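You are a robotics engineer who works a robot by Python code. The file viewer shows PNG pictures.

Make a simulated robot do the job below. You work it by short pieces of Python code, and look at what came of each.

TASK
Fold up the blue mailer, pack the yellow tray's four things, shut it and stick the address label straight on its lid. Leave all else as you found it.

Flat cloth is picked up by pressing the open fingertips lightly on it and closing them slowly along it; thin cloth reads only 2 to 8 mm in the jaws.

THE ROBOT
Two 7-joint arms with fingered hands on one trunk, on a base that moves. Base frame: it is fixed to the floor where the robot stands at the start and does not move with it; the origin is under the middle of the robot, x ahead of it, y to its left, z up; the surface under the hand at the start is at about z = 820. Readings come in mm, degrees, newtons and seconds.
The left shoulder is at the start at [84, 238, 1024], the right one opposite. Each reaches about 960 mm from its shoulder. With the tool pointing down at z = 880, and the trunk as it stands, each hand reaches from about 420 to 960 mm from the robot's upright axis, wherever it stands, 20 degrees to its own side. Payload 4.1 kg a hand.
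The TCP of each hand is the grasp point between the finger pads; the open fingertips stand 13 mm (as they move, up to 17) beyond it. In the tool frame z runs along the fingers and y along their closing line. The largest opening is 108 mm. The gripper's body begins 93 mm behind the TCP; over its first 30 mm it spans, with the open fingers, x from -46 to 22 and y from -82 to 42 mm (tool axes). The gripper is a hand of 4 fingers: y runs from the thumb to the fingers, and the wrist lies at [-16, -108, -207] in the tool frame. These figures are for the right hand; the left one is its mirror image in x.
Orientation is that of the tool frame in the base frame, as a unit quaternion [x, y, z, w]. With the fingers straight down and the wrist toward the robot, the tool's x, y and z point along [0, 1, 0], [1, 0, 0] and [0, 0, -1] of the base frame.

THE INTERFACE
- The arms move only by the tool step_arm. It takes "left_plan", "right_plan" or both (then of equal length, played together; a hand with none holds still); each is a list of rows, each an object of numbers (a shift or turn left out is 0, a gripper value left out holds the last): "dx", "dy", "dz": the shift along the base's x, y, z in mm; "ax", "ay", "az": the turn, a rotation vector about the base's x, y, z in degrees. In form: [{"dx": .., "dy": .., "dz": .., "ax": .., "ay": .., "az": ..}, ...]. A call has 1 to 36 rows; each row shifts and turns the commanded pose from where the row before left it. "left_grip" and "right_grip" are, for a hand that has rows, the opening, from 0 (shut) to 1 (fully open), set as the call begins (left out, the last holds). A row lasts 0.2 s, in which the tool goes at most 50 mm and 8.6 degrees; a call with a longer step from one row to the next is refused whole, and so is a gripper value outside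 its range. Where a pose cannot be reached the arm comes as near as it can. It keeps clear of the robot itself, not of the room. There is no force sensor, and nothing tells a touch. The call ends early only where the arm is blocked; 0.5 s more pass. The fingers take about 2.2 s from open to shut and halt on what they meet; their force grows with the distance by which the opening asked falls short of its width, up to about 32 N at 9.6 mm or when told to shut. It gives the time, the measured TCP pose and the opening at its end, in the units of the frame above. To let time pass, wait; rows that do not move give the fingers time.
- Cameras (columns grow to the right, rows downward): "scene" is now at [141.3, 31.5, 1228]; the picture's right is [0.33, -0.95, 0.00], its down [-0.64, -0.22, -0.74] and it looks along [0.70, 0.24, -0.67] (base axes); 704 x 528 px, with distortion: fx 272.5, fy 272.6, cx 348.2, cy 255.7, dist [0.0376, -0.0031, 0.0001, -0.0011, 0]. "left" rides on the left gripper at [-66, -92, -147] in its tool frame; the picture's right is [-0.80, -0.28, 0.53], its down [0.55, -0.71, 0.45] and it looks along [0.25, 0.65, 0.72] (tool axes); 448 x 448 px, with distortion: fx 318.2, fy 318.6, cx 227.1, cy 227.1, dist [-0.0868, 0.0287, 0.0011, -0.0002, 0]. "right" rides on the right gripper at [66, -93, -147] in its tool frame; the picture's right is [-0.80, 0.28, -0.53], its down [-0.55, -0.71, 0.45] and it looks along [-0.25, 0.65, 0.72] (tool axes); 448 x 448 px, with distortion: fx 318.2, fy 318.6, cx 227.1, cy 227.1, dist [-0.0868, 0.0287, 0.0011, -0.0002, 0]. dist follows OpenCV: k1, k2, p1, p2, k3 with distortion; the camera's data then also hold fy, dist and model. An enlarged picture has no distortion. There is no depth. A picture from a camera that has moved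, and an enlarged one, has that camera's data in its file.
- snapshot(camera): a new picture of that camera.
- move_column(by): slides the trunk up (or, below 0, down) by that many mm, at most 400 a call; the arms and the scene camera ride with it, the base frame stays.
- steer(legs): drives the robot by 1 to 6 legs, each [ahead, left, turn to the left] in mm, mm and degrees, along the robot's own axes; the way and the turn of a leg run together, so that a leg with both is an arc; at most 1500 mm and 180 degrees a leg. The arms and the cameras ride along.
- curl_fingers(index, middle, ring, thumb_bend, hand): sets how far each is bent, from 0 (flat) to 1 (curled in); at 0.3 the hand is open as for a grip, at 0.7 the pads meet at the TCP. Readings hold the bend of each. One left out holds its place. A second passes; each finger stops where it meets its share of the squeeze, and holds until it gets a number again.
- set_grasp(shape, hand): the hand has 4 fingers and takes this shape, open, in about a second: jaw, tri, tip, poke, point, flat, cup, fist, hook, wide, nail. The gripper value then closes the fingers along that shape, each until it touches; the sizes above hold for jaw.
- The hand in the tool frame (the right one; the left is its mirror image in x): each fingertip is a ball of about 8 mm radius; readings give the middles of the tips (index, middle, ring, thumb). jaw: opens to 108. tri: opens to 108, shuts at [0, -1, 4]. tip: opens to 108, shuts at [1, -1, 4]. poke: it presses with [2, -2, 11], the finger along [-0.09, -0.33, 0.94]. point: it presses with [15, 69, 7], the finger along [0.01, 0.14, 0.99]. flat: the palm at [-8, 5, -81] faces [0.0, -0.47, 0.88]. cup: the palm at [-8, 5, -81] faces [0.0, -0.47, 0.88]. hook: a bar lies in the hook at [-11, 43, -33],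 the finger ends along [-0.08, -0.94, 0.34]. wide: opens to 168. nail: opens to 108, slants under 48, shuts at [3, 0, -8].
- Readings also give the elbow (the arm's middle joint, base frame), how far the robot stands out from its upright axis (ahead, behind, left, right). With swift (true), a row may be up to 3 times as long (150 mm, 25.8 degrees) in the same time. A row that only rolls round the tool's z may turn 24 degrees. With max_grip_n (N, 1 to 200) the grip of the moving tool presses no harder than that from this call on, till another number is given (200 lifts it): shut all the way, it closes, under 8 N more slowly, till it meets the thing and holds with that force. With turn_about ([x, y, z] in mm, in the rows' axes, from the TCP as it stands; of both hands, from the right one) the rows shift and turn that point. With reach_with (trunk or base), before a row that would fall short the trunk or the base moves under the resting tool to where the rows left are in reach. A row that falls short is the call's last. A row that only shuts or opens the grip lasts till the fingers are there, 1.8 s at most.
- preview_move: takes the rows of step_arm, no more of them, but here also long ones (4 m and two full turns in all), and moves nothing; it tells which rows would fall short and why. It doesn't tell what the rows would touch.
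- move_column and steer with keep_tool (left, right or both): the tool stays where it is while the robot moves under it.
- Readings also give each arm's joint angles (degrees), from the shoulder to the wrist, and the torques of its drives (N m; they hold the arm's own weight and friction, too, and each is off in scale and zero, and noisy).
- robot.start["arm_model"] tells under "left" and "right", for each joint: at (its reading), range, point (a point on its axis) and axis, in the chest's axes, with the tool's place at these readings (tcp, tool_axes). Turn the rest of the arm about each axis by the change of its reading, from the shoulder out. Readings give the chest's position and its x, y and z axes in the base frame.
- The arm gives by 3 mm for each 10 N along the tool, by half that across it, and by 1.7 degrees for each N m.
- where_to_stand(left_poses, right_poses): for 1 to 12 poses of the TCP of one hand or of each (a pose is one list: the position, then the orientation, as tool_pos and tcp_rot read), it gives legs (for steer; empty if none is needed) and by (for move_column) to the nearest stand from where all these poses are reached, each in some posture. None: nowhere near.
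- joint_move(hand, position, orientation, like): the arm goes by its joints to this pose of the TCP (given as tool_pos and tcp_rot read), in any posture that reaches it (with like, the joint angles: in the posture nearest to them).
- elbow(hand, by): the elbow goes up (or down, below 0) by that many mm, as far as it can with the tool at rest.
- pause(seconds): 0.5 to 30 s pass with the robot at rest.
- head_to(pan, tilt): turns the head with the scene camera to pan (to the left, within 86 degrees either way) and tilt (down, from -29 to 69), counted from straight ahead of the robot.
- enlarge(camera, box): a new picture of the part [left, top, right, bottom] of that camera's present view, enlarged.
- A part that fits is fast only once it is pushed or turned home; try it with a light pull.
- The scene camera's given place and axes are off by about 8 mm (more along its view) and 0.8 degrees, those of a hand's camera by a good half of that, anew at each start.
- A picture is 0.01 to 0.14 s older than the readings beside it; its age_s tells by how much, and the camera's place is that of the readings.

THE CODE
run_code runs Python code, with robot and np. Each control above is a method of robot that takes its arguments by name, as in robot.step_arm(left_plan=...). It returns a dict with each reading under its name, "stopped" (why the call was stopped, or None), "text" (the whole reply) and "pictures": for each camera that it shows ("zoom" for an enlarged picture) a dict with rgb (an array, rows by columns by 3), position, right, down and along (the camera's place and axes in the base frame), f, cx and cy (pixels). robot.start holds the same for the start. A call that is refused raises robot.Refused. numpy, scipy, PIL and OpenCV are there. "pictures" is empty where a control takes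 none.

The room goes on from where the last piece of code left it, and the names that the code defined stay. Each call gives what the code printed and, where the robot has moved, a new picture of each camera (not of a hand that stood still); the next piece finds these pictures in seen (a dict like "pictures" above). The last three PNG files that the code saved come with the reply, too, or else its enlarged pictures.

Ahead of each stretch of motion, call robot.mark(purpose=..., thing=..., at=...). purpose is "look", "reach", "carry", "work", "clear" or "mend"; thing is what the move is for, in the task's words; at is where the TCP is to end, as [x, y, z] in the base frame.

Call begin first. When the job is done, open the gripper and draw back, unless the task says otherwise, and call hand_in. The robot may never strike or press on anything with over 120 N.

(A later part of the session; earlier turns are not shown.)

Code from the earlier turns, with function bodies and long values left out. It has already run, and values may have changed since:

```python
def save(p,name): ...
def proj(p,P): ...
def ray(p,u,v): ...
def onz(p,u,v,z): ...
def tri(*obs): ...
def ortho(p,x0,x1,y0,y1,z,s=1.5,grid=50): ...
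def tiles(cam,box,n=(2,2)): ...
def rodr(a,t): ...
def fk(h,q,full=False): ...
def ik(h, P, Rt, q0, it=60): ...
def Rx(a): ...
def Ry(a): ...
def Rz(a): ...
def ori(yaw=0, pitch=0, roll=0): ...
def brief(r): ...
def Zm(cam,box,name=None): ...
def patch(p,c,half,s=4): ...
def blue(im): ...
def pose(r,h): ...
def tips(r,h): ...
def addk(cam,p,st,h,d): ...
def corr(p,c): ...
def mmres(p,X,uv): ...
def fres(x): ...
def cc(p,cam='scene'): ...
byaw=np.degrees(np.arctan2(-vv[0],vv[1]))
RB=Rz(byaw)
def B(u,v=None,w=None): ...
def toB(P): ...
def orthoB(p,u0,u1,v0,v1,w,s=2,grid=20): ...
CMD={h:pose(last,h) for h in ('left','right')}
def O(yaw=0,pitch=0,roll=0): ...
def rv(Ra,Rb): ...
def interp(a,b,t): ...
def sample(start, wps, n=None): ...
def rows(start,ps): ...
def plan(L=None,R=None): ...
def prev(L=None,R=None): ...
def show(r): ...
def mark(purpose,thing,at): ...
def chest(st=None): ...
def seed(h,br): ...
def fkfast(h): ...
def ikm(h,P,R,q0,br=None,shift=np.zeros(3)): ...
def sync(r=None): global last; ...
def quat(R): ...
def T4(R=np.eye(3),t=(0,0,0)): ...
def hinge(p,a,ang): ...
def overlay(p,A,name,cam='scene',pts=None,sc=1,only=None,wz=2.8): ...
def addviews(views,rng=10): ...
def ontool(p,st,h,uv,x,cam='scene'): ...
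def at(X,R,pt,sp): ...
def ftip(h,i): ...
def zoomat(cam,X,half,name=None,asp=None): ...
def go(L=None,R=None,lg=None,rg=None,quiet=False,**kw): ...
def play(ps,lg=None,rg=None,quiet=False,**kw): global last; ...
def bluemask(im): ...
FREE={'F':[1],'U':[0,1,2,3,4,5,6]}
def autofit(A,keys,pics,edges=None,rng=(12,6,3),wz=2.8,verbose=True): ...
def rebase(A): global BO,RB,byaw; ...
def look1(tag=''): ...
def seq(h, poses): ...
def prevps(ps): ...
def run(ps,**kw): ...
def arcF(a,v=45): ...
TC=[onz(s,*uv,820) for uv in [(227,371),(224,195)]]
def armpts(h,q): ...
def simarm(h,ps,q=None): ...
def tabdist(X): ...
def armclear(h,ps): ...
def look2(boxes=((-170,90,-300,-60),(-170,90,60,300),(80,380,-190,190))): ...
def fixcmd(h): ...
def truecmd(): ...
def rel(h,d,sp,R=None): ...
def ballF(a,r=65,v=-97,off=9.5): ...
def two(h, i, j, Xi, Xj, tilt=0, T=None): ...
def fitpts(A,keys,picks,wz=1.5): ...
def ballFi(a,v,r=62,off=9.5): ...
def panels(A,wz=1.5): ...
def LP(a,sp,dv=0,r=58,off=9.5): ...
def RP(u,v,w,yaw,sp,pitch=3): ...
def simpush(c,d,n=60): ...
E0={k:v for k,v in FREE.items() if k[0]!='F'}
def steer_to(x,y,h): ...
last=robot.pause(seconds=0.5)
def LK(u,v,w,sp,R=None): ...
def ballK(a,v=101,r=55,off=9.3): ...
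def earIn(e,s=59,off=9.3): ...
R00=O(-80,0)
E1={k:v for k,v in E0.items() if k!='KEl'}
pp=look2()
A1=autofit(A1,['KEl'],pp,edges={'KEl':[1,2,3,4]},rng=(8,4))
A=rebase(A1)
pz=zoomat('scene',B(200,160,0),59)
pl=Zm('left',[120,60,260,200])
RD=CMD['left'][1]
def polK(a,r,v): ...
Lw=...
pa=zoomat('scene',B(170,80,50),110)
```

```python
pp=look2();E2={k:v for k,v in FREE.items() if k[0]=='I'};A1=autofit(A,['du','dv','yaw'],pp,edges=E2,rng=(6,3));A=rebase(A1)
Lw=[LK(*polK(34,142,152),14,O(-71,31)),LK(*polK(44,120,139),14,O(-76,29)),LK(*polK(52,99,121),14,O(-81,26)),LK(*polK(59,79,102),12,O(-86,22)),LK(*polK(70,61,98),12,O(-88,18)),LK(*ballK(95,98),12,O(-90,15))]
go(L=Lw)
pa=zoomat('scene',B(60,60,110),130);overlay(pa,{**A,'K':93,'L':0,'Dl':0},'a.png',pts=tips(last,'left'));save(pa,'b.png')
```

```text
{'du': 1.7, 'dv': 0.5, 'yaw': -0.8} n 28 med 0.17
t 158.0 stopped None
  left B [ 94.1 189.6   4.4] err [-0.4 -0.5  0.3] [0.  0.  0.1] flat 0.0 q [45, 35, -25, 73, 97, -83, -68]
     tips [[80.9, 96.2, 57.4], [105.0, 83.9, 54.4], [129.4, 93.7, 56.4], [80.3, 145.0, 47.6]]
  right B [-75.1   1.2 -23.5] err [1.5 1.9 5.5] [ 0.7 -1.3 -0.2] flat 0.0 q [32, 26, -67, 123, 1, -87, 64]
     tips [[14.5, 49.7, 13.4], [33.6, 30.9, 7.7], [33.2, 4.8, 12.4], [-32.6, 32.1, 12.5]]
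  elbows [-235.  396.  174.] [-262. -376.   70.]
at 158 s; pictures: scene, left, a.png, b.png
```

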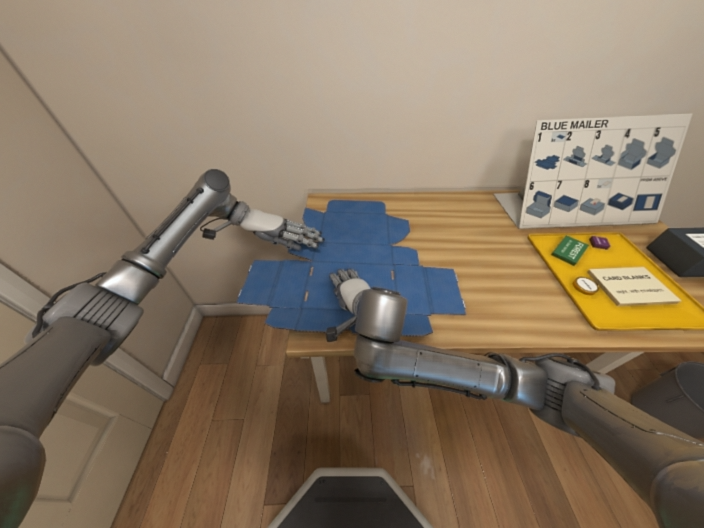

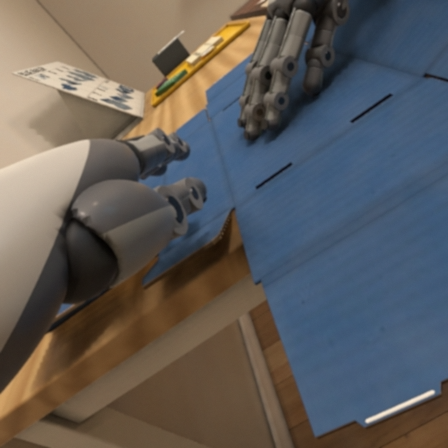

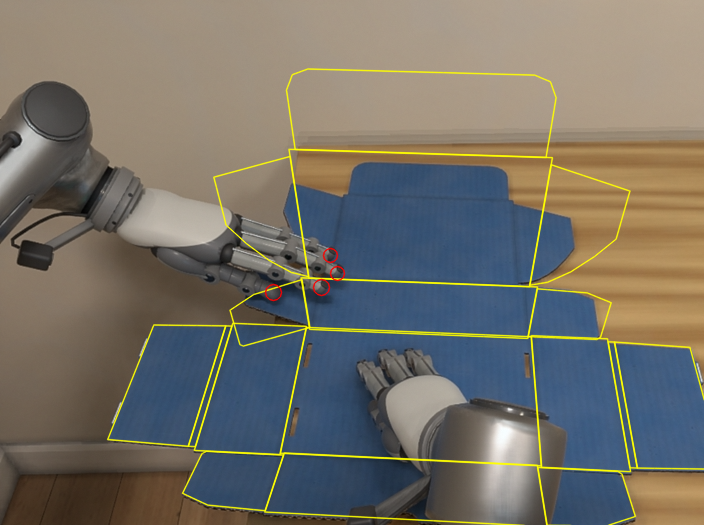

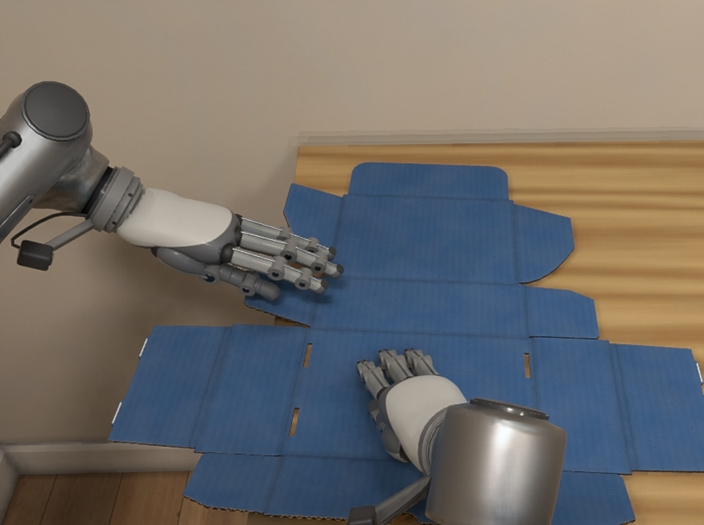

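```python
pp=look2();E3={k:v for k,v in FREE.items() if k[0]=='I' or k in('U','Dr','KEr')};A1=autofit({**A,'K':1,'L':0,'Dl':35},['du','dv','yaw','K'],pp,edges=E3,rng=(6,3));A=rebase(A1)
print([toB(t).round() for t in TC])
RD=O(-61,15)
Lw=[LK(125,170,85,30,O(-80,15)),LK(205,200,55,30,O(-64,15)),LK(224,192,16,18,RD),LK(225,150,13,14,RD),LK(225,135,18,9,RD),LK(224,118,23,8,RD),LK(222,103,29,8,RD),LK(220,88,37,8,RD)]
mark('mend','blue mailer back wall and lid',Lw[-1][0])
go(L=Lw)
pa=zoomat('scene',B(170,80,50),110);overlay(pa,{**A,'K':15,'L':5,'Dl':40},'a.png',pts=tips(last,'left'));save(pa,'b.png')
```

```text
{'du': -1.4, 'dv': -0.6, 'yaw': -0.2, 'K': -0.3} n 104 med 0.21
[array([-186.,  128.,    0.]), array([411., 178.,   0.]), array([ -89., -985.,    0.])]
t 162.3 stopped None
  left B [187.3 175.6 -14.3] err [0.  0.5 1.7] [0.2 0.3 0.2] flat 103.6 q [46, 30, -26, 68, 81, -62, -47]
     tips [[222.6, 87.2, 37.3], [248.3, 88.3, 35.1], [264.9, 108.7, 37.1], [197.1, 129.8, 28.7]]
  right B [-73.6   1.1 -23.5] err [1.7 1.4 5.5] [ 0.7 -1.6 -0.5] flat 0.0 q [32, 26, -67, 123, 0, -87, 65]
     tips [[15.9, 49.5, 13.7], [35.5, 28.9, 8.4], [34.6, 4.5, 12.9], [-31.2, 31.9, 12.6]]
  elbows [-220.  363.  162.] [-262. -376.   73.]
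at 162 s; pictures: scene, left, a.png, b.png
```

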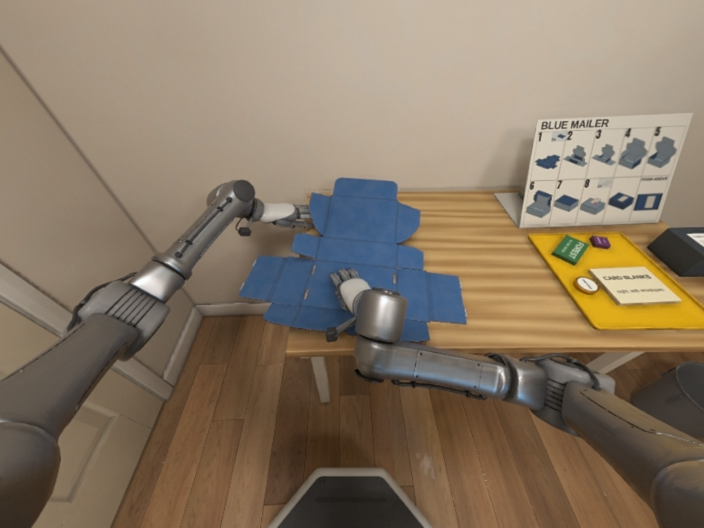

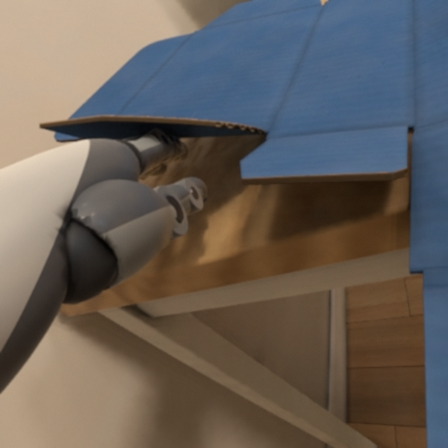

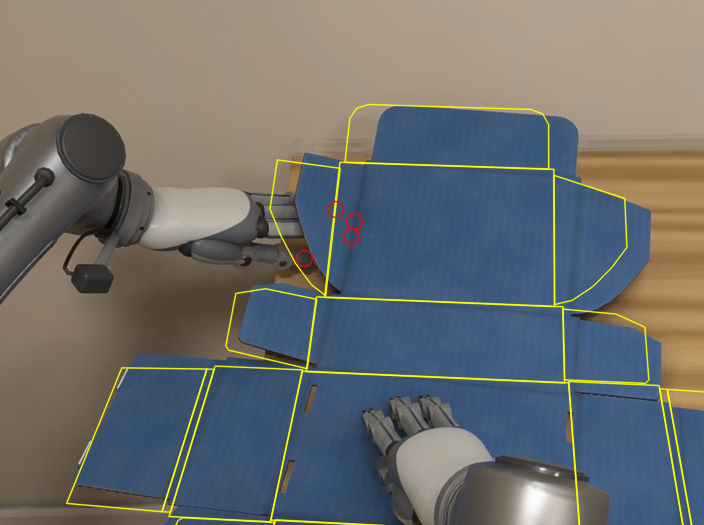

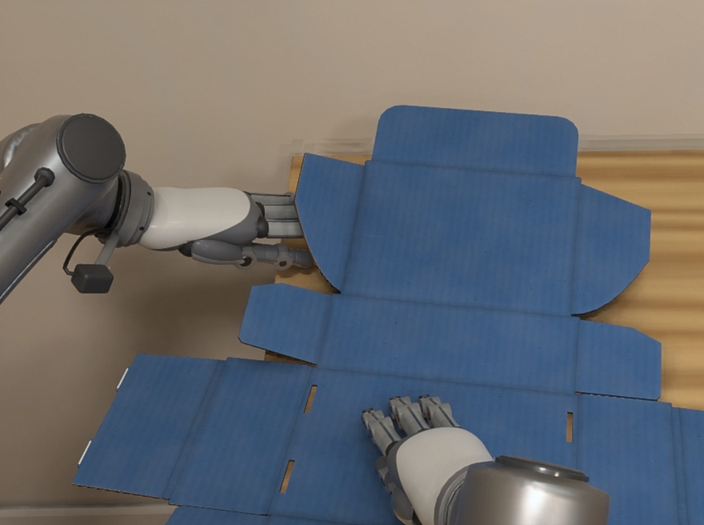

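```python
pp=look2();E4={k:v for k,v in FREE.items() if k[0]=='I'}
A1=autofit({**A,'yaw':-4,'K':14,'L':4},['du','dv','yaw'],pp,edges=E4,rng=(14,8,3));A1=autofit(A1,['du','dv','yaw','K','L'],pp,edges=E3,rng=(8,4,3));A=rebase(A1);show(last)
print([toB(t).round() for t in TC],byaw)
RD=CMD['left'][1]
Lw=[LK(214,92,42,8,O(-60,15)),LK(208,76,50,8,O(-63,15)),LK(*polK(28,135,72),10,O(-68,15))]
go(L=Lw)
pa=zoomat('scene',B(170,80,50),110);overlay(pa,{**A,'K':28,'L':6,'Dl':30},'a.png',pts=tips(last,'left'));save(pa,'b.png')
```

```text
{'du': -4.0, 'dv': -2.0, 'yaw': -4.5} n 32 med 0.23
{'du': -4.0, 'dv': -2.0, 'yaw': -4.6, 'K': 14.4, 'L': 6.2} n 68 med 0.26
t 162.3 stopped None
  left B [176.5 192.4 -14.3] err [-0.   0.5  1.7] [0.2 0.3 0.2] flat 103.6 q [46, 30, -26, 68, 81, -62, -47]
     tips [[218.7, 107.1, 37.3], [244.3, 110.2, 35.1], [259.2, 131.8, 37.1], [189.9, 147.5, 28.7]]
  right B [-69.6  -2.4 -23.5] err [1.6 1.5 5.5] [ 0.8 -1.5 -0.5] flat 0.0 q [32, 26, -67, 123, 0, -87, 65]
     tips [[15.7, 53.0, 13.7], [36.9, 34.0, 8.4], [37.9, 9.6, 12.9], [-29.8, 31.7, 12.6]]
[array([-192.,  115.,    0.]), array([400., 213.,   0.]), array([  -7., -986.,    0.])] 2.1527380738015607
t 164.0 stopped None
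  left B [174.  161.9  11.2] err [ 0.2 -0.6 -0.6] [-0.   0.4  0.7] flat 103.6 q [52, 28, -26, 63, 87, -70, -56]
     tips [[198.0, 70.5, 62.3], [225.0, 68.4, 61.0], [243.7, 86.8, 62.8], [178.7, 115.4, 54.4]]
  right B [-70.1  -3.5 -23.6] err [1.1 0.4 5.4] [ 1.  -1.4 -0.6] flat 0.0 q [31, 26, -67, 123, 0, -88, 65]
     tips [[15.4, 51.6, 13.6], [35.2, 34.9, 8.8], [37.6, 8.2, 12.6], [-30.1, 30.4, 12.6]]
  elbows [-218.  329.  188.] [-225. -393.   67.]
at 164 s; pictures: scene, left, a.png, b.png
```

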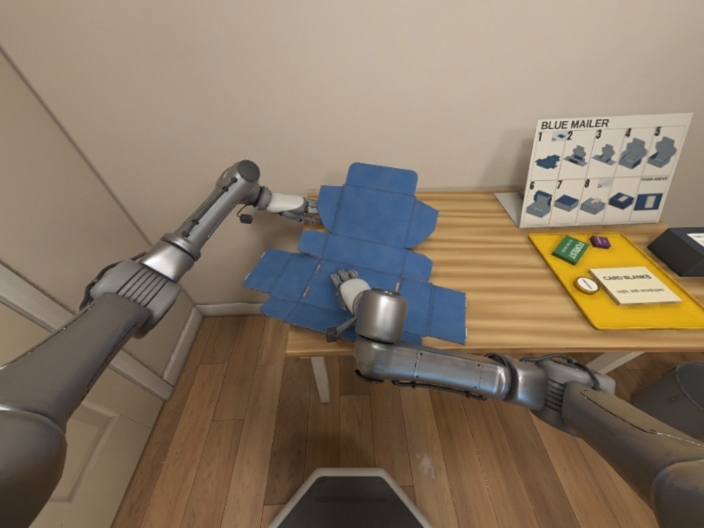

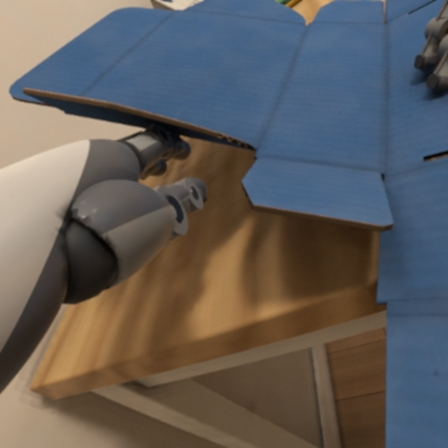

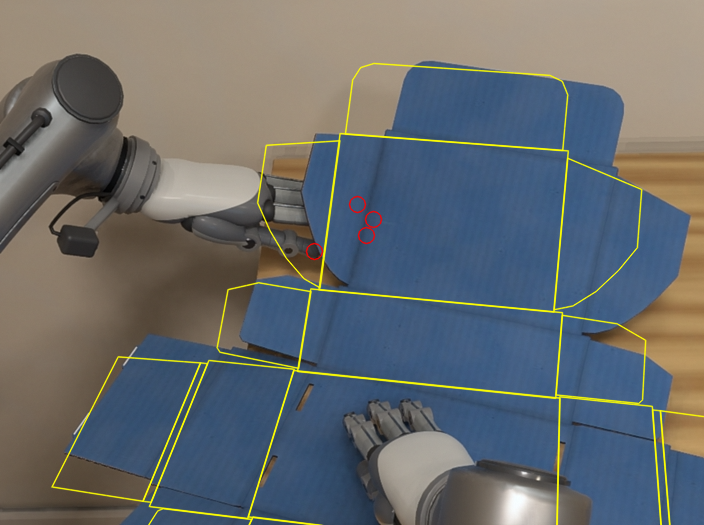

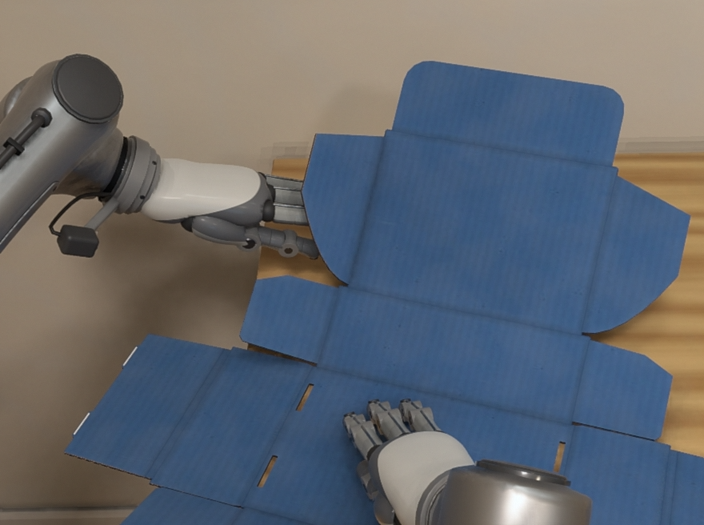

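```python
A=rebase({**A,'yaw':-8.5,'du':-6,'dv':-5});pp=look2()
A1=autofit({**A,'K':22,'L':8},['du','dv','yaw'],pp,edges=E4,rng=(16,8,3));A1=autofit(A1,['du','dv','yaw','K','L'],pp,edges=E3,rng=(10,5,3));A=rebase(A1);show(last)
print([toB(t).round() for t in TC],byaw)
R_=RB.T@CMD['left'][1];print('yaw',np.degrees(np.arctan2(R_[1,1],R_[0,1])))
overlay(pp[0][1],A,'a.png');overlay(pp[2][1],A,'b.png',pts=tips(last,'left'))
Zm('left',[110,90,230,210],'c.png')
```

```text
{'du': -3.4, 'dv': 2.2, 'yaw': -0.5} n 27 med 0.19
{'du': -3.4, 'dv': 2.2, 'yaw': -0.5, 'K': 27.9, 'L': 11.3} n 67 med 0.19
t 164.0 stopped None
  left B [155.  190.9  11.2] err [ 0.3 -0.6 -0.6] [-0.1  0.4  0.7] flat 103.6 q [52, 28, -26, 63, 87, -70, -56]
     tips [[193.0, 104.4, 62.3], [220.0, 106.6, 61.0], [235.6, 127.7, 62.8], [166.9, 145.7, 54.4]]
  right B [-60.1 -10.8 -23.6] err [1.  0.6 5.4] [ 1.2 -1.2 -0.6] flat 0.0 q [31, 26, -67, 123, 0, -88, 65]
     tips [[15.7, 57.1, 13.6], [37.8, 43.7, 8.8], [44.4, 17.7, 12.6], [-26.0, 29.0, 12.6]]
[array([-199.,   87.,    0.]), array([370., 276.,   0.]), array([ 157., -972.,    0.])] -6.885228554174382
yaw -58.96203337202407
at 164 s; pictures: a.png, b.png, c.png
```

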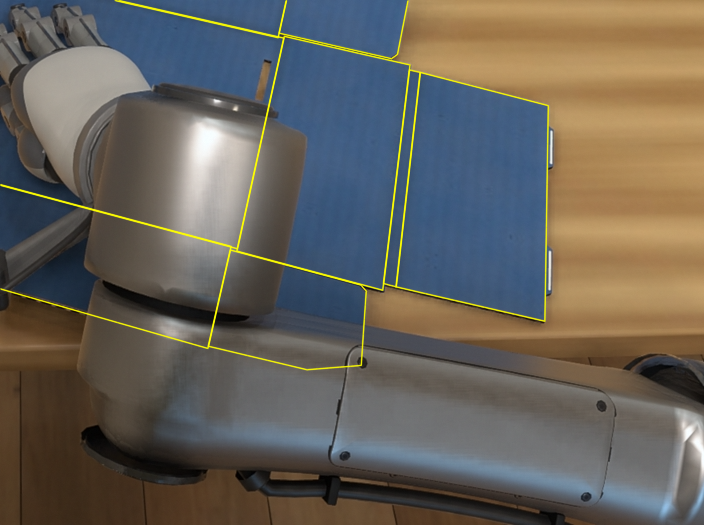

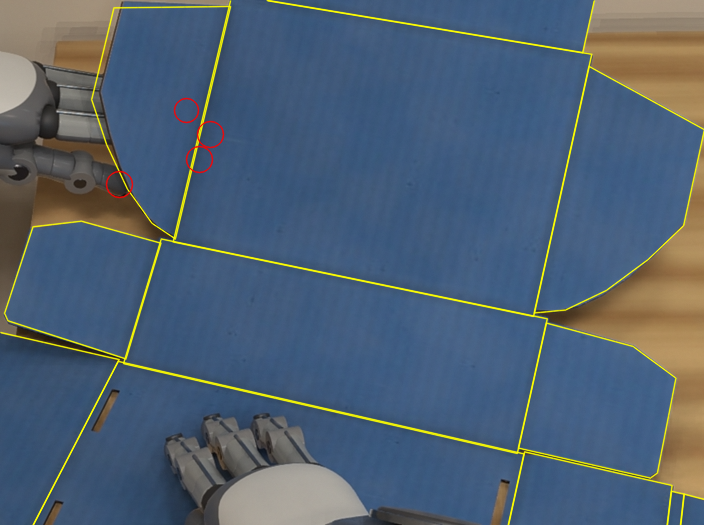

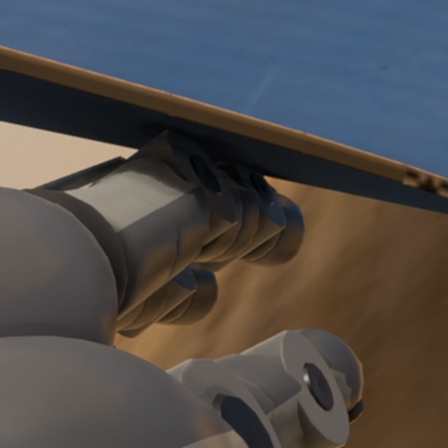

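```python
Lw=[LK(*polK(33,131,103),8,O(-59,25)),LK(*polK(44,130,98),12,O(-62,30)),LK(*polK(57,128,93),14,O(-67,30)),LK(*polK(70,125,90),14,O(-73,28))]
mark('work','blue mailer back wall',LK(*ballK(142),1)[0])
go(L=Lw)
def refit(A,keys2=(),edges2=None,rng=(14,8,3)):
    pp=look2();A1=autofit(A,['du','dv','yaw'],pp,edges=E4,rng=rng)
    return A1,pp
A1,pp=refit({**A,'K':68,'L':15});A=rebase(A1);show(last)
pa=zoomat('scene',B(100,40,110),130);overlay(pa,A,'a.png',pts=tips(last,'left'));save(pa,'b.png')
```

```text
t 166.1 stopped None
  left B [108.5 168.5  47.1] err [-1.   0.1  0.5] [-0.4  0.1  0.2] flat 103.6 q [48, 29, -18, 66, 102, -81, -69]
     tips [[119.4, 89.1, 118.6], [146.0, 84.6, 120.2], [166.4, 101.3, 119.7], [105.3, 132.6, 99.5]]
  right B [-60.5 -10.2 -24.9] err [0.7 1.2 4.1] [ 0.6 -0.5 -0.3] flat 0.0 q [32, 26, -67, 123, 2, -88, 64]
     tips [[15.4, 58.4, 10.8], [37.7, 45.4, 7.7], [44.3, 19.1, 9.8], [-25.4, 33.3, 12.2]]
  elbows [-279.  308.  174.] [-152. -418.   68.]
{'du': -1.6, 'dv': -2.2, 'yaw': -2.1} n 27 med 0.4
t 166.1 stopped None
  left B [103.9 174.6  47.1] err [-1.   0.1  0.5] [-0.4  0.1  0.2] flat 103.6 q [48, 29, -18, 66, 102, -81, -69]
     tips [[117.6, 95.7, 118.6], [144.4, 92.1, 120.2], [164.2, 109.5, 119.7], [102.0, 138.6, 99.5]]
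  right B [-58.5 -10.1 -24.9] err [0.6 1.2 4.1] [ 0.7 -0.5 -0.3] flat 0.0 q [32, 26, -67, 123, 2, -88, 64]
     tips [[14.8, 61.2, 10.8], [37.6, 49.0, 7.7], [45.1, 23.0, 9.8], [-25.0, 34.7, 12.2]]
at 166 s; pictures: scene, left, a.png, b.png
```

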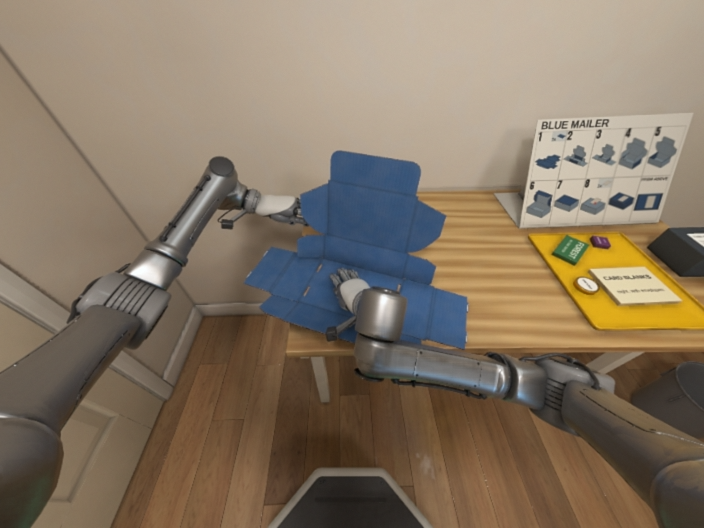

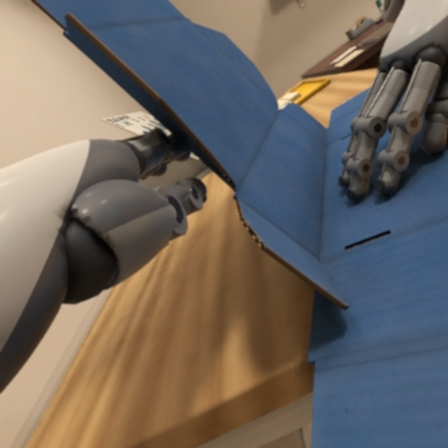

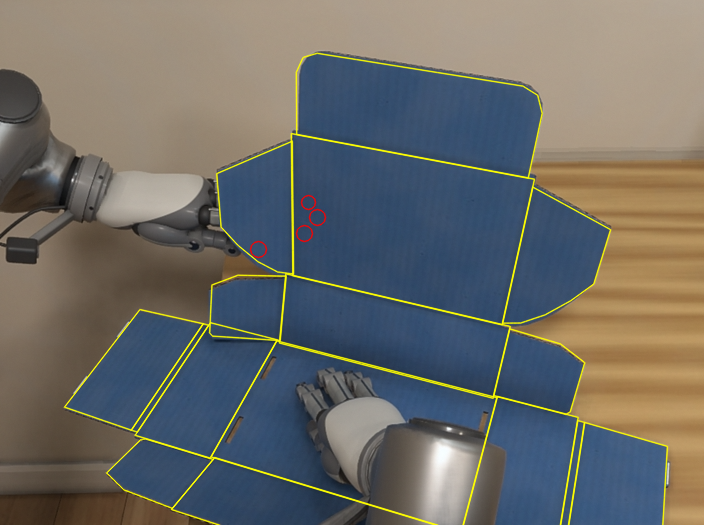

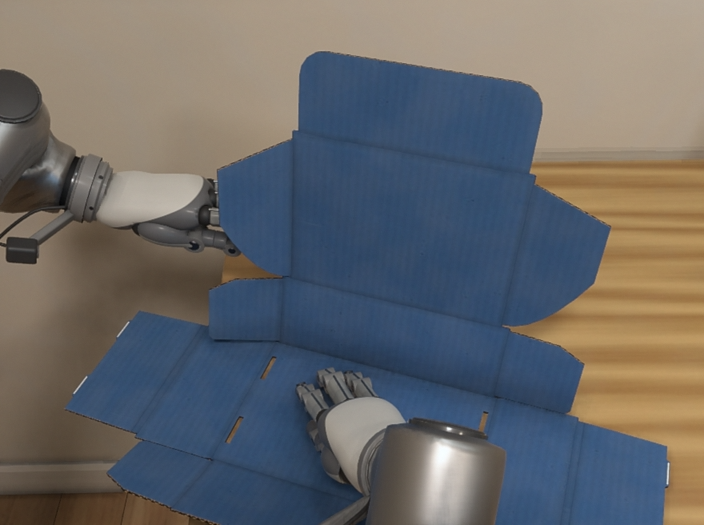

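```python
truecmd()
def turn_about(h,X,Rw,sp,d=(0,0,0)):
    P,R=CMD[h];return (X+Rw@(P-X)+RB@np.array(d,float),Rw@R,sp)
Xp=tips(last,'right')[1]
Rw=[turn_about('right',Xp,Rz(-k),20) for k in (5,10,15,20)]
Lw=[LK(*polK(78,120,90),12,O(-79,25)),LK(*polK(81,95,90),12,O(-85,20)),LK(*polK(82,72,92),12,O(-88,17)),LK(*ballK(94,94,57),10,O(-90,15))]
ps=plan(Lw,Rw);print(armclear('right',ps['right']))
go(L=Lw,R=Rw)
A1,pp=refit({**A,'K':92,'L':3});A=rebase(A1);show(last)
pa=zoomat('scene',B(60,40,130),140);overlay(pa,A,'a.png',pts=tips(last,'left'));save(pa,'b.png')
```

```text
left cmd offset [0.1 0.3 1. ]
right cmd offset [0.2 0.  0.2]
(120, array([  25.,    6.,  -61.,  111.,  -14., -101.,   66.]))
t 167.9 stopped None
  left B [ 96.5 186.8   5.8] err [ 1.1  0.7 -0.2] [-0.3  0.5  0.2] flat 103.6 q [61, 24, -27, 42, 96, -96, -89]
     tips [[85.0, 94.0, 59.8], [107.9, 81.4, 56.3], [132.3, 91.2, 58.0], [83.1, 142.4, 49.3]]
  right B [-73.5  25.8 -23.6] err [0.5 0.4 5.4] [ 0.9 -1.1 -0. ] flat 0.0 q [32, 12, -68, 114, -8, -103, 77]
     tips [[19.4, 67.9, 13.1], [37.6, 47.3, 8.7], [35.0, 21.7, 11.8], [-28.9, 54.2, 12.2]]
  elbows [-218.  258.  231.] [-167. -342.   48.]
{'du': -0.9, 'dv': -0.0, 'yaw': 0.2} n 28 med 0.3
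t 167.9 stopped None
  left B [ 98.2 186.5   5.8] err [ 1.1  0.7 -0.2] [-0.3  0.5  0.2] flat 103.6 q [61, 24, -27, 42, 96, -96, -89]
     tips [[86.3, 93.7, 59.8], [109.2, 80.9, 56.3], [133.6, 90.7, 58.0], [84.7, 142.1, 49.3]]
  right B [-72.5  26.2 -23.6] err [0.5 0.4 5.4] [ 0.9 -1.1 -0. ] flat 0.0 q [32, 12, -68, 114, -8, -103, 77]
     tips [[20.6, 67.9, 13.1], [38.7, 47.2, 8.7], [36.0, 21.6, 11.8], [-27.7, 54.4, 12.2]]
at 168 s; pictures: scene, right, left, a.png, b.png
```

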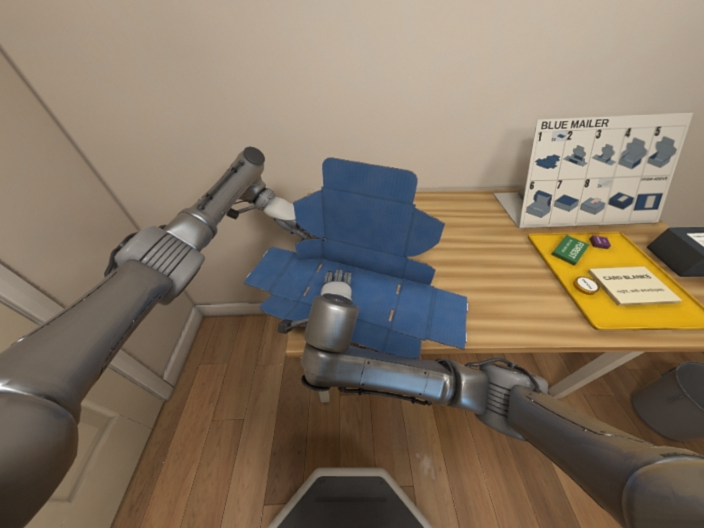

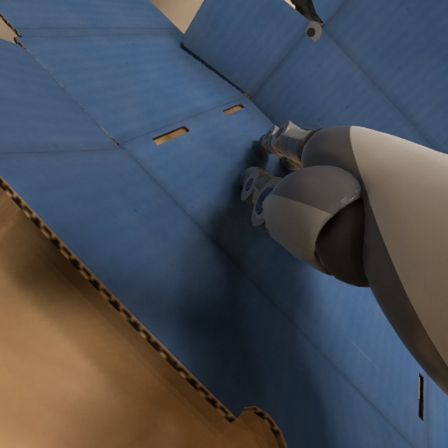

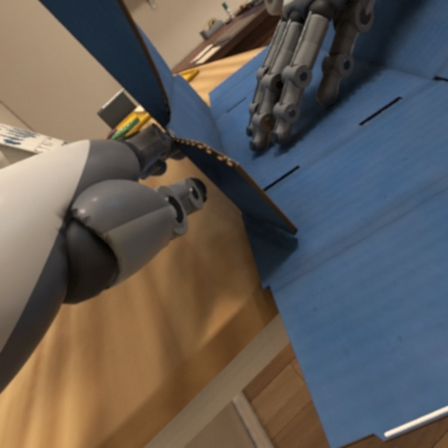

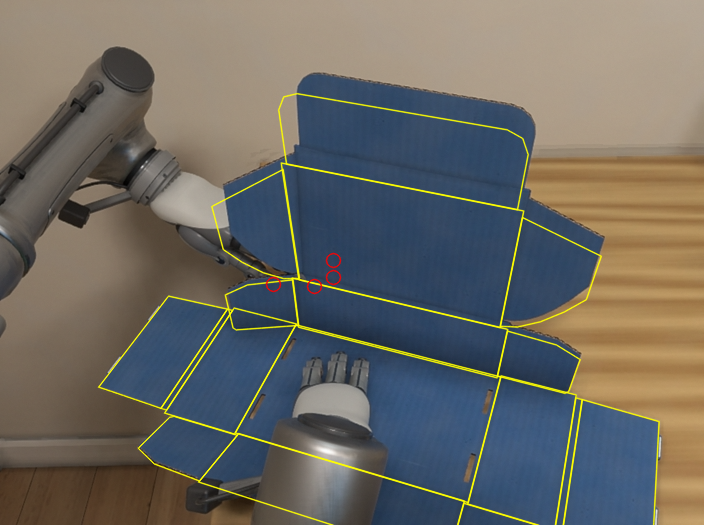

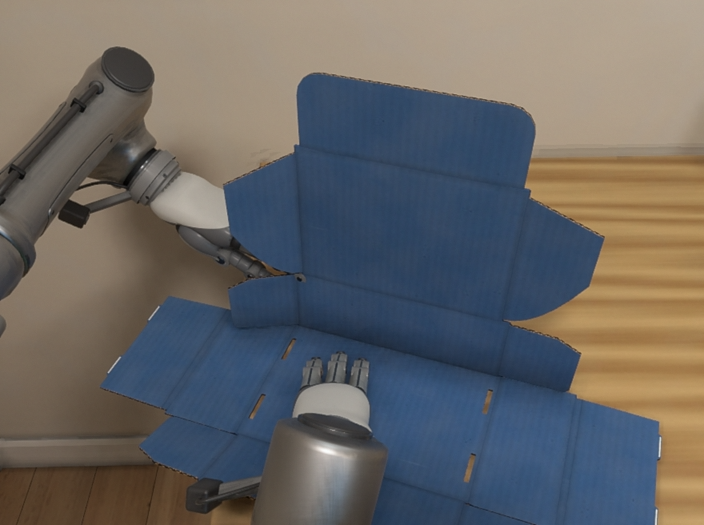

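```python
go(L=[LK(*ballK(108,94,55),10,O(-90,15)),LK(*ballK(124,94,55),10,O(-90,13))])
pa=zoomat('scene',B(0,20,130),150);overlay(pa,{**A,'K':115,'L':0,'KEl':10},'a.png',pts=tips(last,'left'));save(pa,'b.png')
```

```text
t 169.2 stopped None
  left B [ 69.7 187.4   8.1] err [ 2.6 -0.6  5.6] [-1.3  0.8  1.6] flat 0.3 q [54, 29, -28, 59, 98, -93, -80]
     tips [[65.0, 91.7, 61.9], [83.9, 81.4, 56.8], [108.0, 91.7, 58.5], [57.6, 142.0, 51.0]]
  right B [-73.7  27.2 -21.9] err [-0.8  1.4  7.1] [ 1.1 -1.9 -0.1] flat 0.0 q [32, 12, -69, 114, -9, -103, 78]
     tips [[18.9, 68.6, 16.2], [37.8, 49.2, 12.4], [34.2, 22.4, 15.0], [-30.0, 54.9, 14.7]]
  elbows [-258.  292.  205.] [-167. -341.   50.]
at 169 s; pictures: scene, left, a.png, b.png
```

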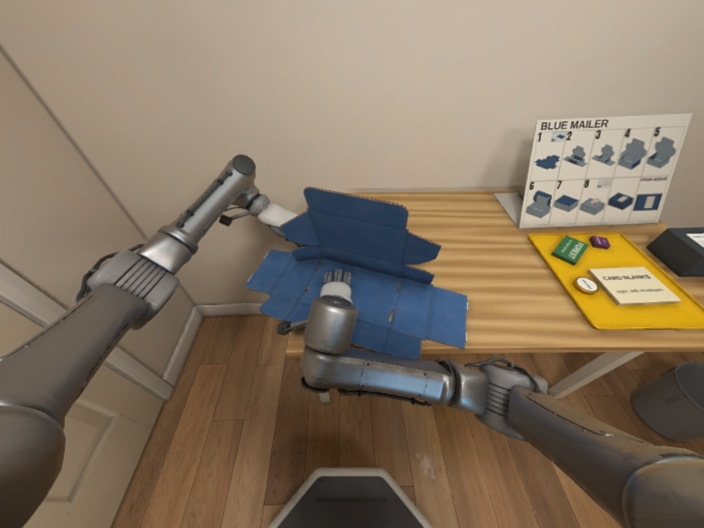

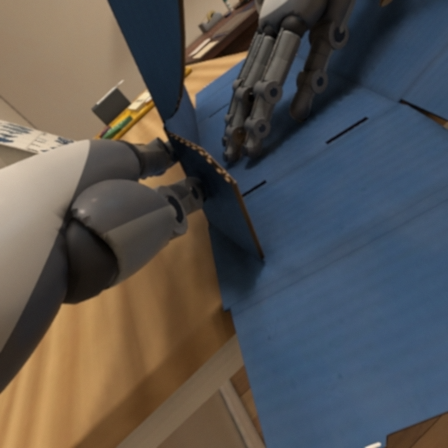

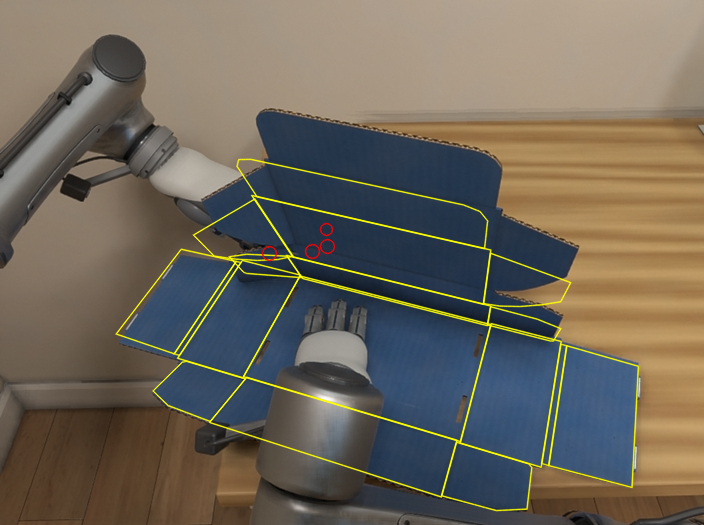

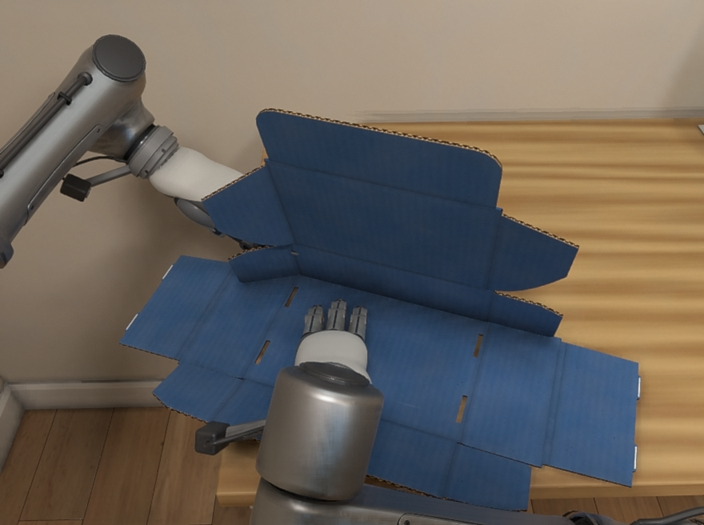

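```python
Lw=[LK(*ballK(100,94,55),14,O(-88,15)),LK(*ballK(75,94,56),16,O(-78,15)),LK(*ballK(52,94,57),14,O(-70,14)),LK(*ballK(33,94,58),10,O(-66,12))]
mark('mend','blue mailer back wall',Lw[-1][0])
go(L=Lw)
pp=look2();A1=autofit({**A,'K':43,'L':0},['du','dv','yaw'],pp,edges=E4,rng=(10,5,3));A=rebase(A1)
pa=zoomat('scene',B(100,0,60),130);overlay(pa,{**A,'K':43,'L':0,'KEl':25},'a.png',pts=tips(last,'left'));save(pa,'b.png')
print([toB(t).round() for t in TC],byaw)
```

```text
t 170.7 stopped None
  left B [103.2 186.9 -23.4] err [-0.9  0.8 -0.5] [ 0.   0.2 -0.1] flat 103.7 q [47, 29, -28, 68, 88, -75, -61]
     tips [[126.0, 94.5, 23.6], [157.0, 92.3, 20.8], [175.4, 111.0, 23.2], [109.6, 138.6, 17.4]]
  right B [-73.4  27.9 -24. ] err [-0.5  2.1  5. ] [ 0.5 -1.4 -0.2] flat 0.0 q [32, 12, -69, 114, -9, -104, 77]
     tips [[19.5, 69.5, 12.9], [38.3, 48.7, 8.9], [34.8, 23.3, 12.1], [-26.8, 57.8, 12.7]]
  elbows [-287.  293.  167.] [-167. -340.   49.]
{'du': -1.3, 'dv': 0.4, 'yaw': 0.5} n 30 med 0.29
[array([-198.,   84.,    0.]), array([367., 287.,   0.]), array([ 184., -966.,    0.])] -8.249467003216816
at 171 s; pictures: scene, left, a.png, b.png
```

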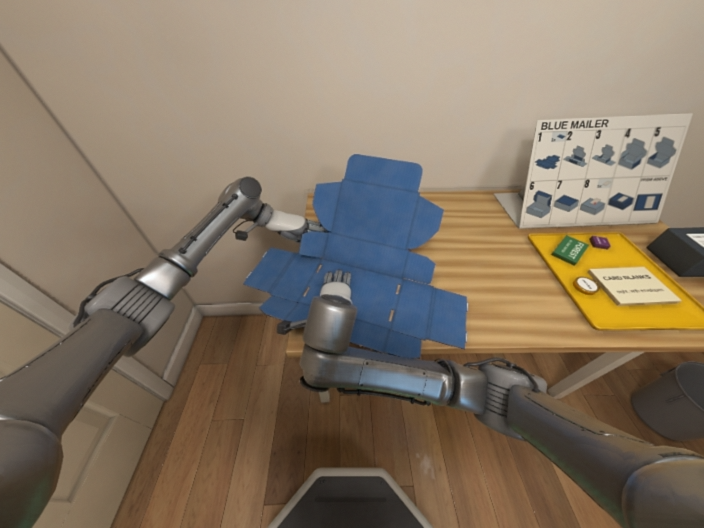

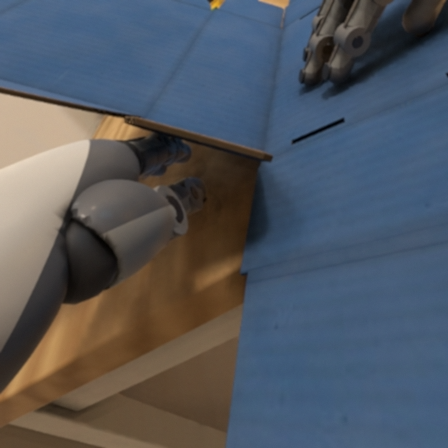

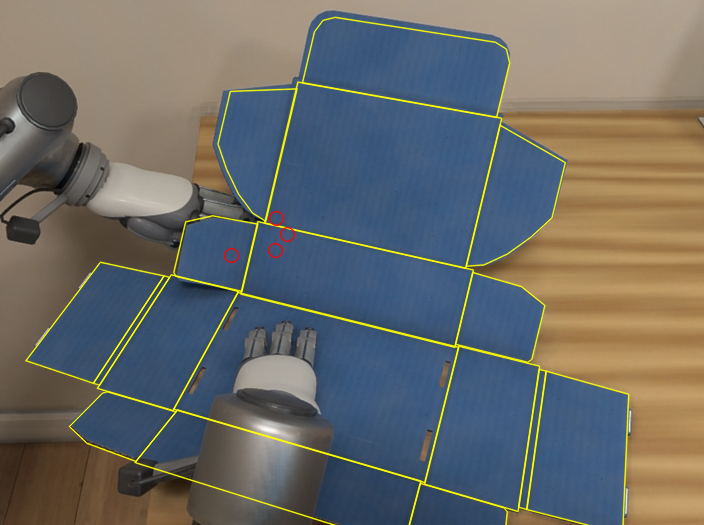

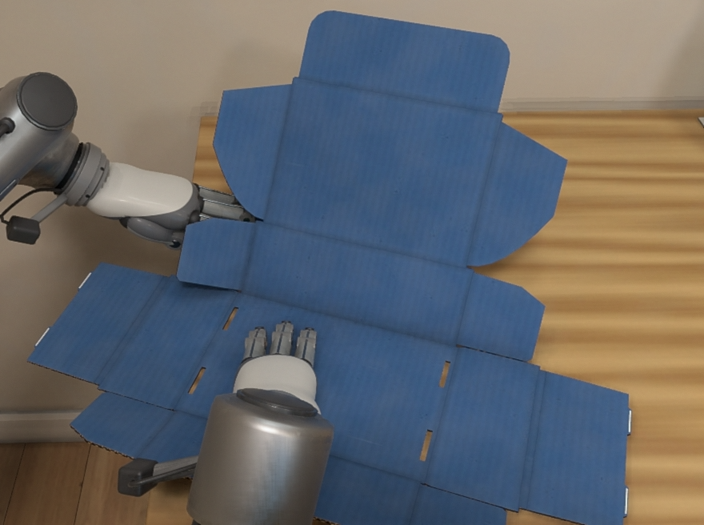

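```python
A.update(K=46,L=0,KEl=25,Dl=30)
cm=np.array([55.,-15]);rho=135
for c,d in [((112,-185),(20,58)),((112,-185),(35,55)),((112,-185),(45,55)),((118,-185),(35,62))]: print(c,d,simpush(c,d))
truecmd()
mid=np.array([-11.3,114.8,-21.0]);ixR=np.array([13.1,104.1,-27.0])
Pe=panels(A)['KEr'];print(Pe.round())
Rw=[rel('right',(-3,0,22),10),RP(40,-90,60,40,35,5),RP(100,-205,45,70,35,5),RP(112,-203,36,75,10,5)]
ps=plan(None,Rw);print(armclear('right',ps['right']))
mark('mend','blue mailer (push it square)',Rw[-1][0])
go(R=Rw)
pa=zoomat('scene',B(100,-170,20),59);overlay(pa,A,'a.png',pts=tips(last,'right'))
pr=zoomat('right',tips(last,'right')[1],70);overlay(pr,A,'b.png','right',sc=1.5,pts=tips(last,'right')[:2])
```

```text
(112, -185) (20, 58) (array([-6., 40.]), np.float64(8.3), 'edge at u=120,-76:', 133, 93, 'corner', array([-184.,   72.]))
(112, -185) (35, 55) (array([ 2., 30.]), np.float64(11.0), 'edge at u=120,-76:', 138, 108, 'corner', array([-185.,   91.]))
(112, -185) (45, 55) (array([ 6., 25.]), np.float64(13.0), 'edge at u=120,-76:', 140, 116, 'corner', array([-185.,  104.]))
(118, -185) (35, 62) (array([-1., 34.]), np.float64(11.9), 'edge at u=120,-76:', 132, 105, 'corner', array([-182.,   90.]))
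left cmd offset [ 0.9 -0.3 -0.7]
right cmd offset [-0.3  0.4  0. ]
[[  79. -112.    4.]
 [  79. -182.    4.]
 [  81. -185.    6.]
 [ 118. -185.   44.]
 [ 127. -160.   53.]
 [ 129. -112.   55.]]
(133, array([ 10.,  57., -14., 120.,  75., -63., -22.]))
t 174.8 stopped None
  left B [107.7 182.8 -23.1] err [-0.  -1.7  0.5] [ 0.   0.1 -0.1] flat 0.0 q [47, 29, -28, 69, 88, -75, -61]
     tips [[134.1, 89.2, 23.3], [160.7, 87.8, 21.2], [179.2, 106.3, 23.6], [113.7, 134.4, 17.7]]
  right B [  73.1 -309.9    5.1] err [ 1.1 -1.1  0. ] [0.1 0.4 0.1] flat 0.0 q [34, 83, -58, 122, 83, -29, -14]
     tips [[86.8, -208.7, 41.1], [114.1, -205.1, 35.6], [134.2, -220.0, 39.9], [73.1, -257.9, 39.3]]
  elbows [-283.  300.  166.] [-151. -686.  335.]
at 175 s; pictures: scene, right, left, a.png, b.png
```

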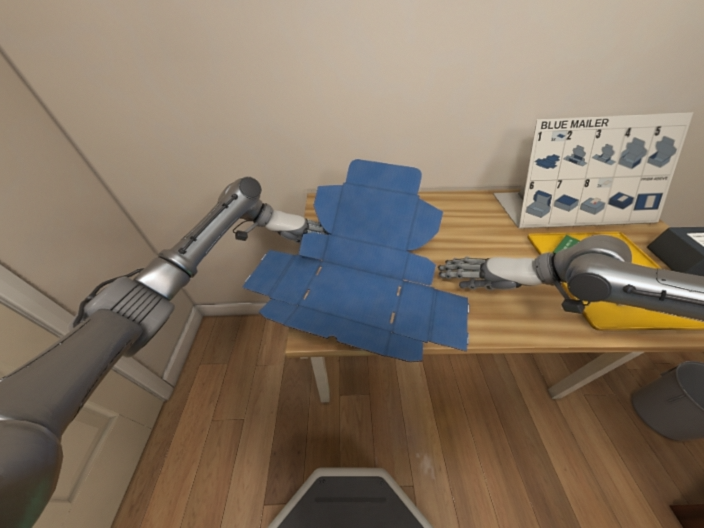

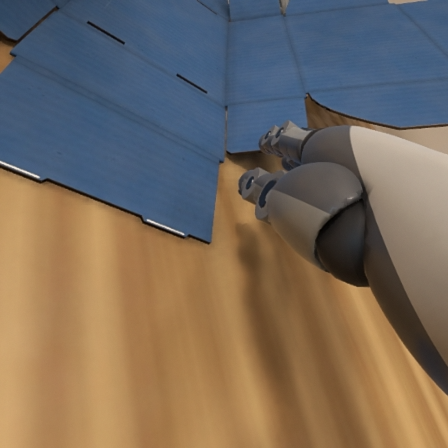

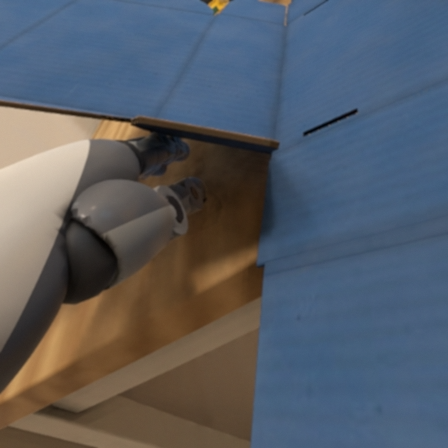

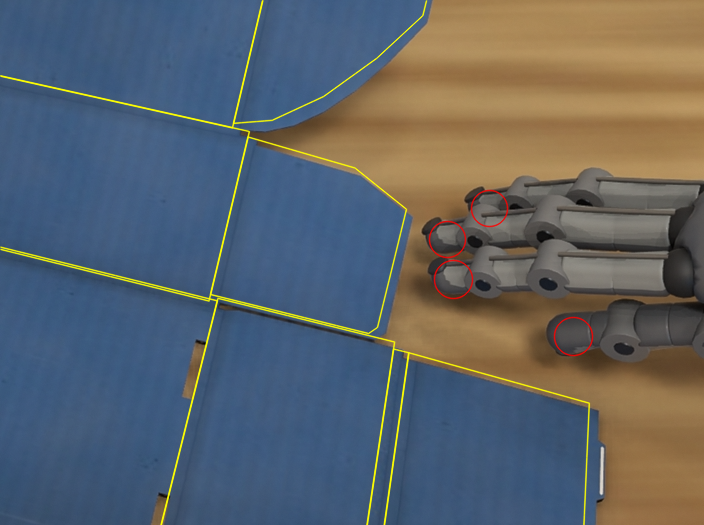

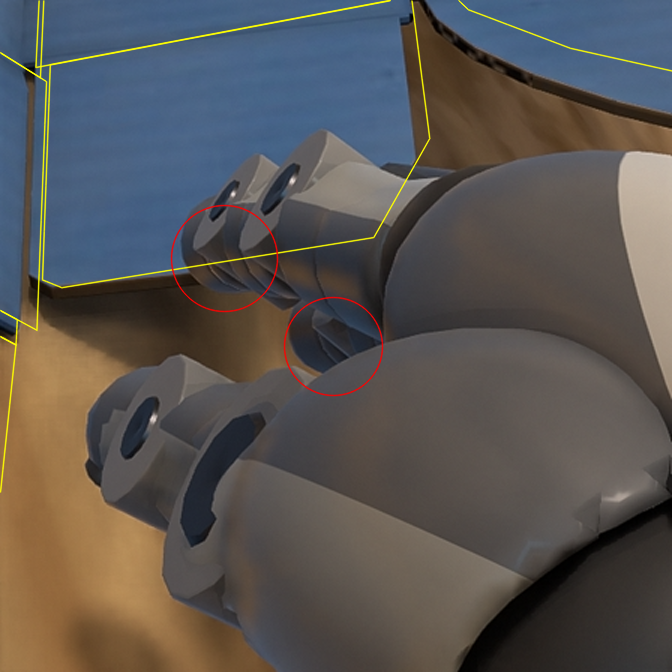

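```python
pp=look2();A1=autofit({**A,'K':42},['du','dv','yaw','K'],pp,edges=E3,rng=(10,5,3));A=rebase(A1)
Kr=np.radians(A['K']);E=np.array([76.5+165*np.cos(Kr),-172.5,1.5+165*np.sin(Kr)]);tip0=E+25*np.array([np.cos(.63),0,-np.sin(.63)])+[0,-9,0]
cen=np.array([-70,-15,0.])
def RI(th,sp,dv=0):
    X=cen+Rz(th)@(tip0+[0,dv,0]-cen);return at(B(X),O(th,3),ixR,sp)
Rw=[at(B(150,-225,75),O(40,4),ixR,30),RI(0,25,-18),RI(0,8),RI(5,14),RI(10,18),RI(15,18),RI(19,10)]
ps=plan(None,Rw);print(armclear('right',ps['right']))
mark('mend','blue mailer (push it square)',Rw[-1][0])
go(R=Rw)
o=cen+Rz(19)@(-cen);A=rebase({**A,'du':o[0],'dv':o[1],'yaw':19})
pp=look2();A1=autofit(A,['du','dv','yaw'],pp,edges=E4,rng=(20,10,5,3))
pa=zoomat('scene',B(60,0,40),150);overlay(pa,A1,'a.png',pts=tips(last,'right'))
```

```text
{'du': -5.4, 'dv': -4.3, 'yaw': 0.5, 'K': 41.6} n 67 med 0.2
(210, array([ 61.,  55., -76., 114.,  32., -70.,  83.]))
t 178.9 stopped None
  left B [114.2 188.1 -22.5] err [-0.6  0.2  1.1] [ 0.1  0.  -0. ] flat 0.0 q [47, 29, -28, 69, 88, -75, -61]
     tips [[139.7, 94.2, 23.9], [166.3, 92.5, 21.8], [185.0, 110.9, 24.3], [119.7, 139.5, 18.2]]
  right B [ 164.9 -123.3   63.5] err [-0.9  0.5 -0.4] [-0.2  0.4 -0.1] flat 0.0 q [46, 46, -53, 114, 28, -81, 67]
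     tips [[258.0, -77.6, 95.1], [275.9, -98.4, 89.3], [274.9, -123.3, 94.2], [209.4, -93.7, 95.4]]
  elbows [-277.  304.  166.] [ -52. -494.  202.]
{'du': -12.1, 'dv': -10.4, 'yaw': 2.6} n 40 med 0.35
at 179 s; pictures: scene, right, a.png
```

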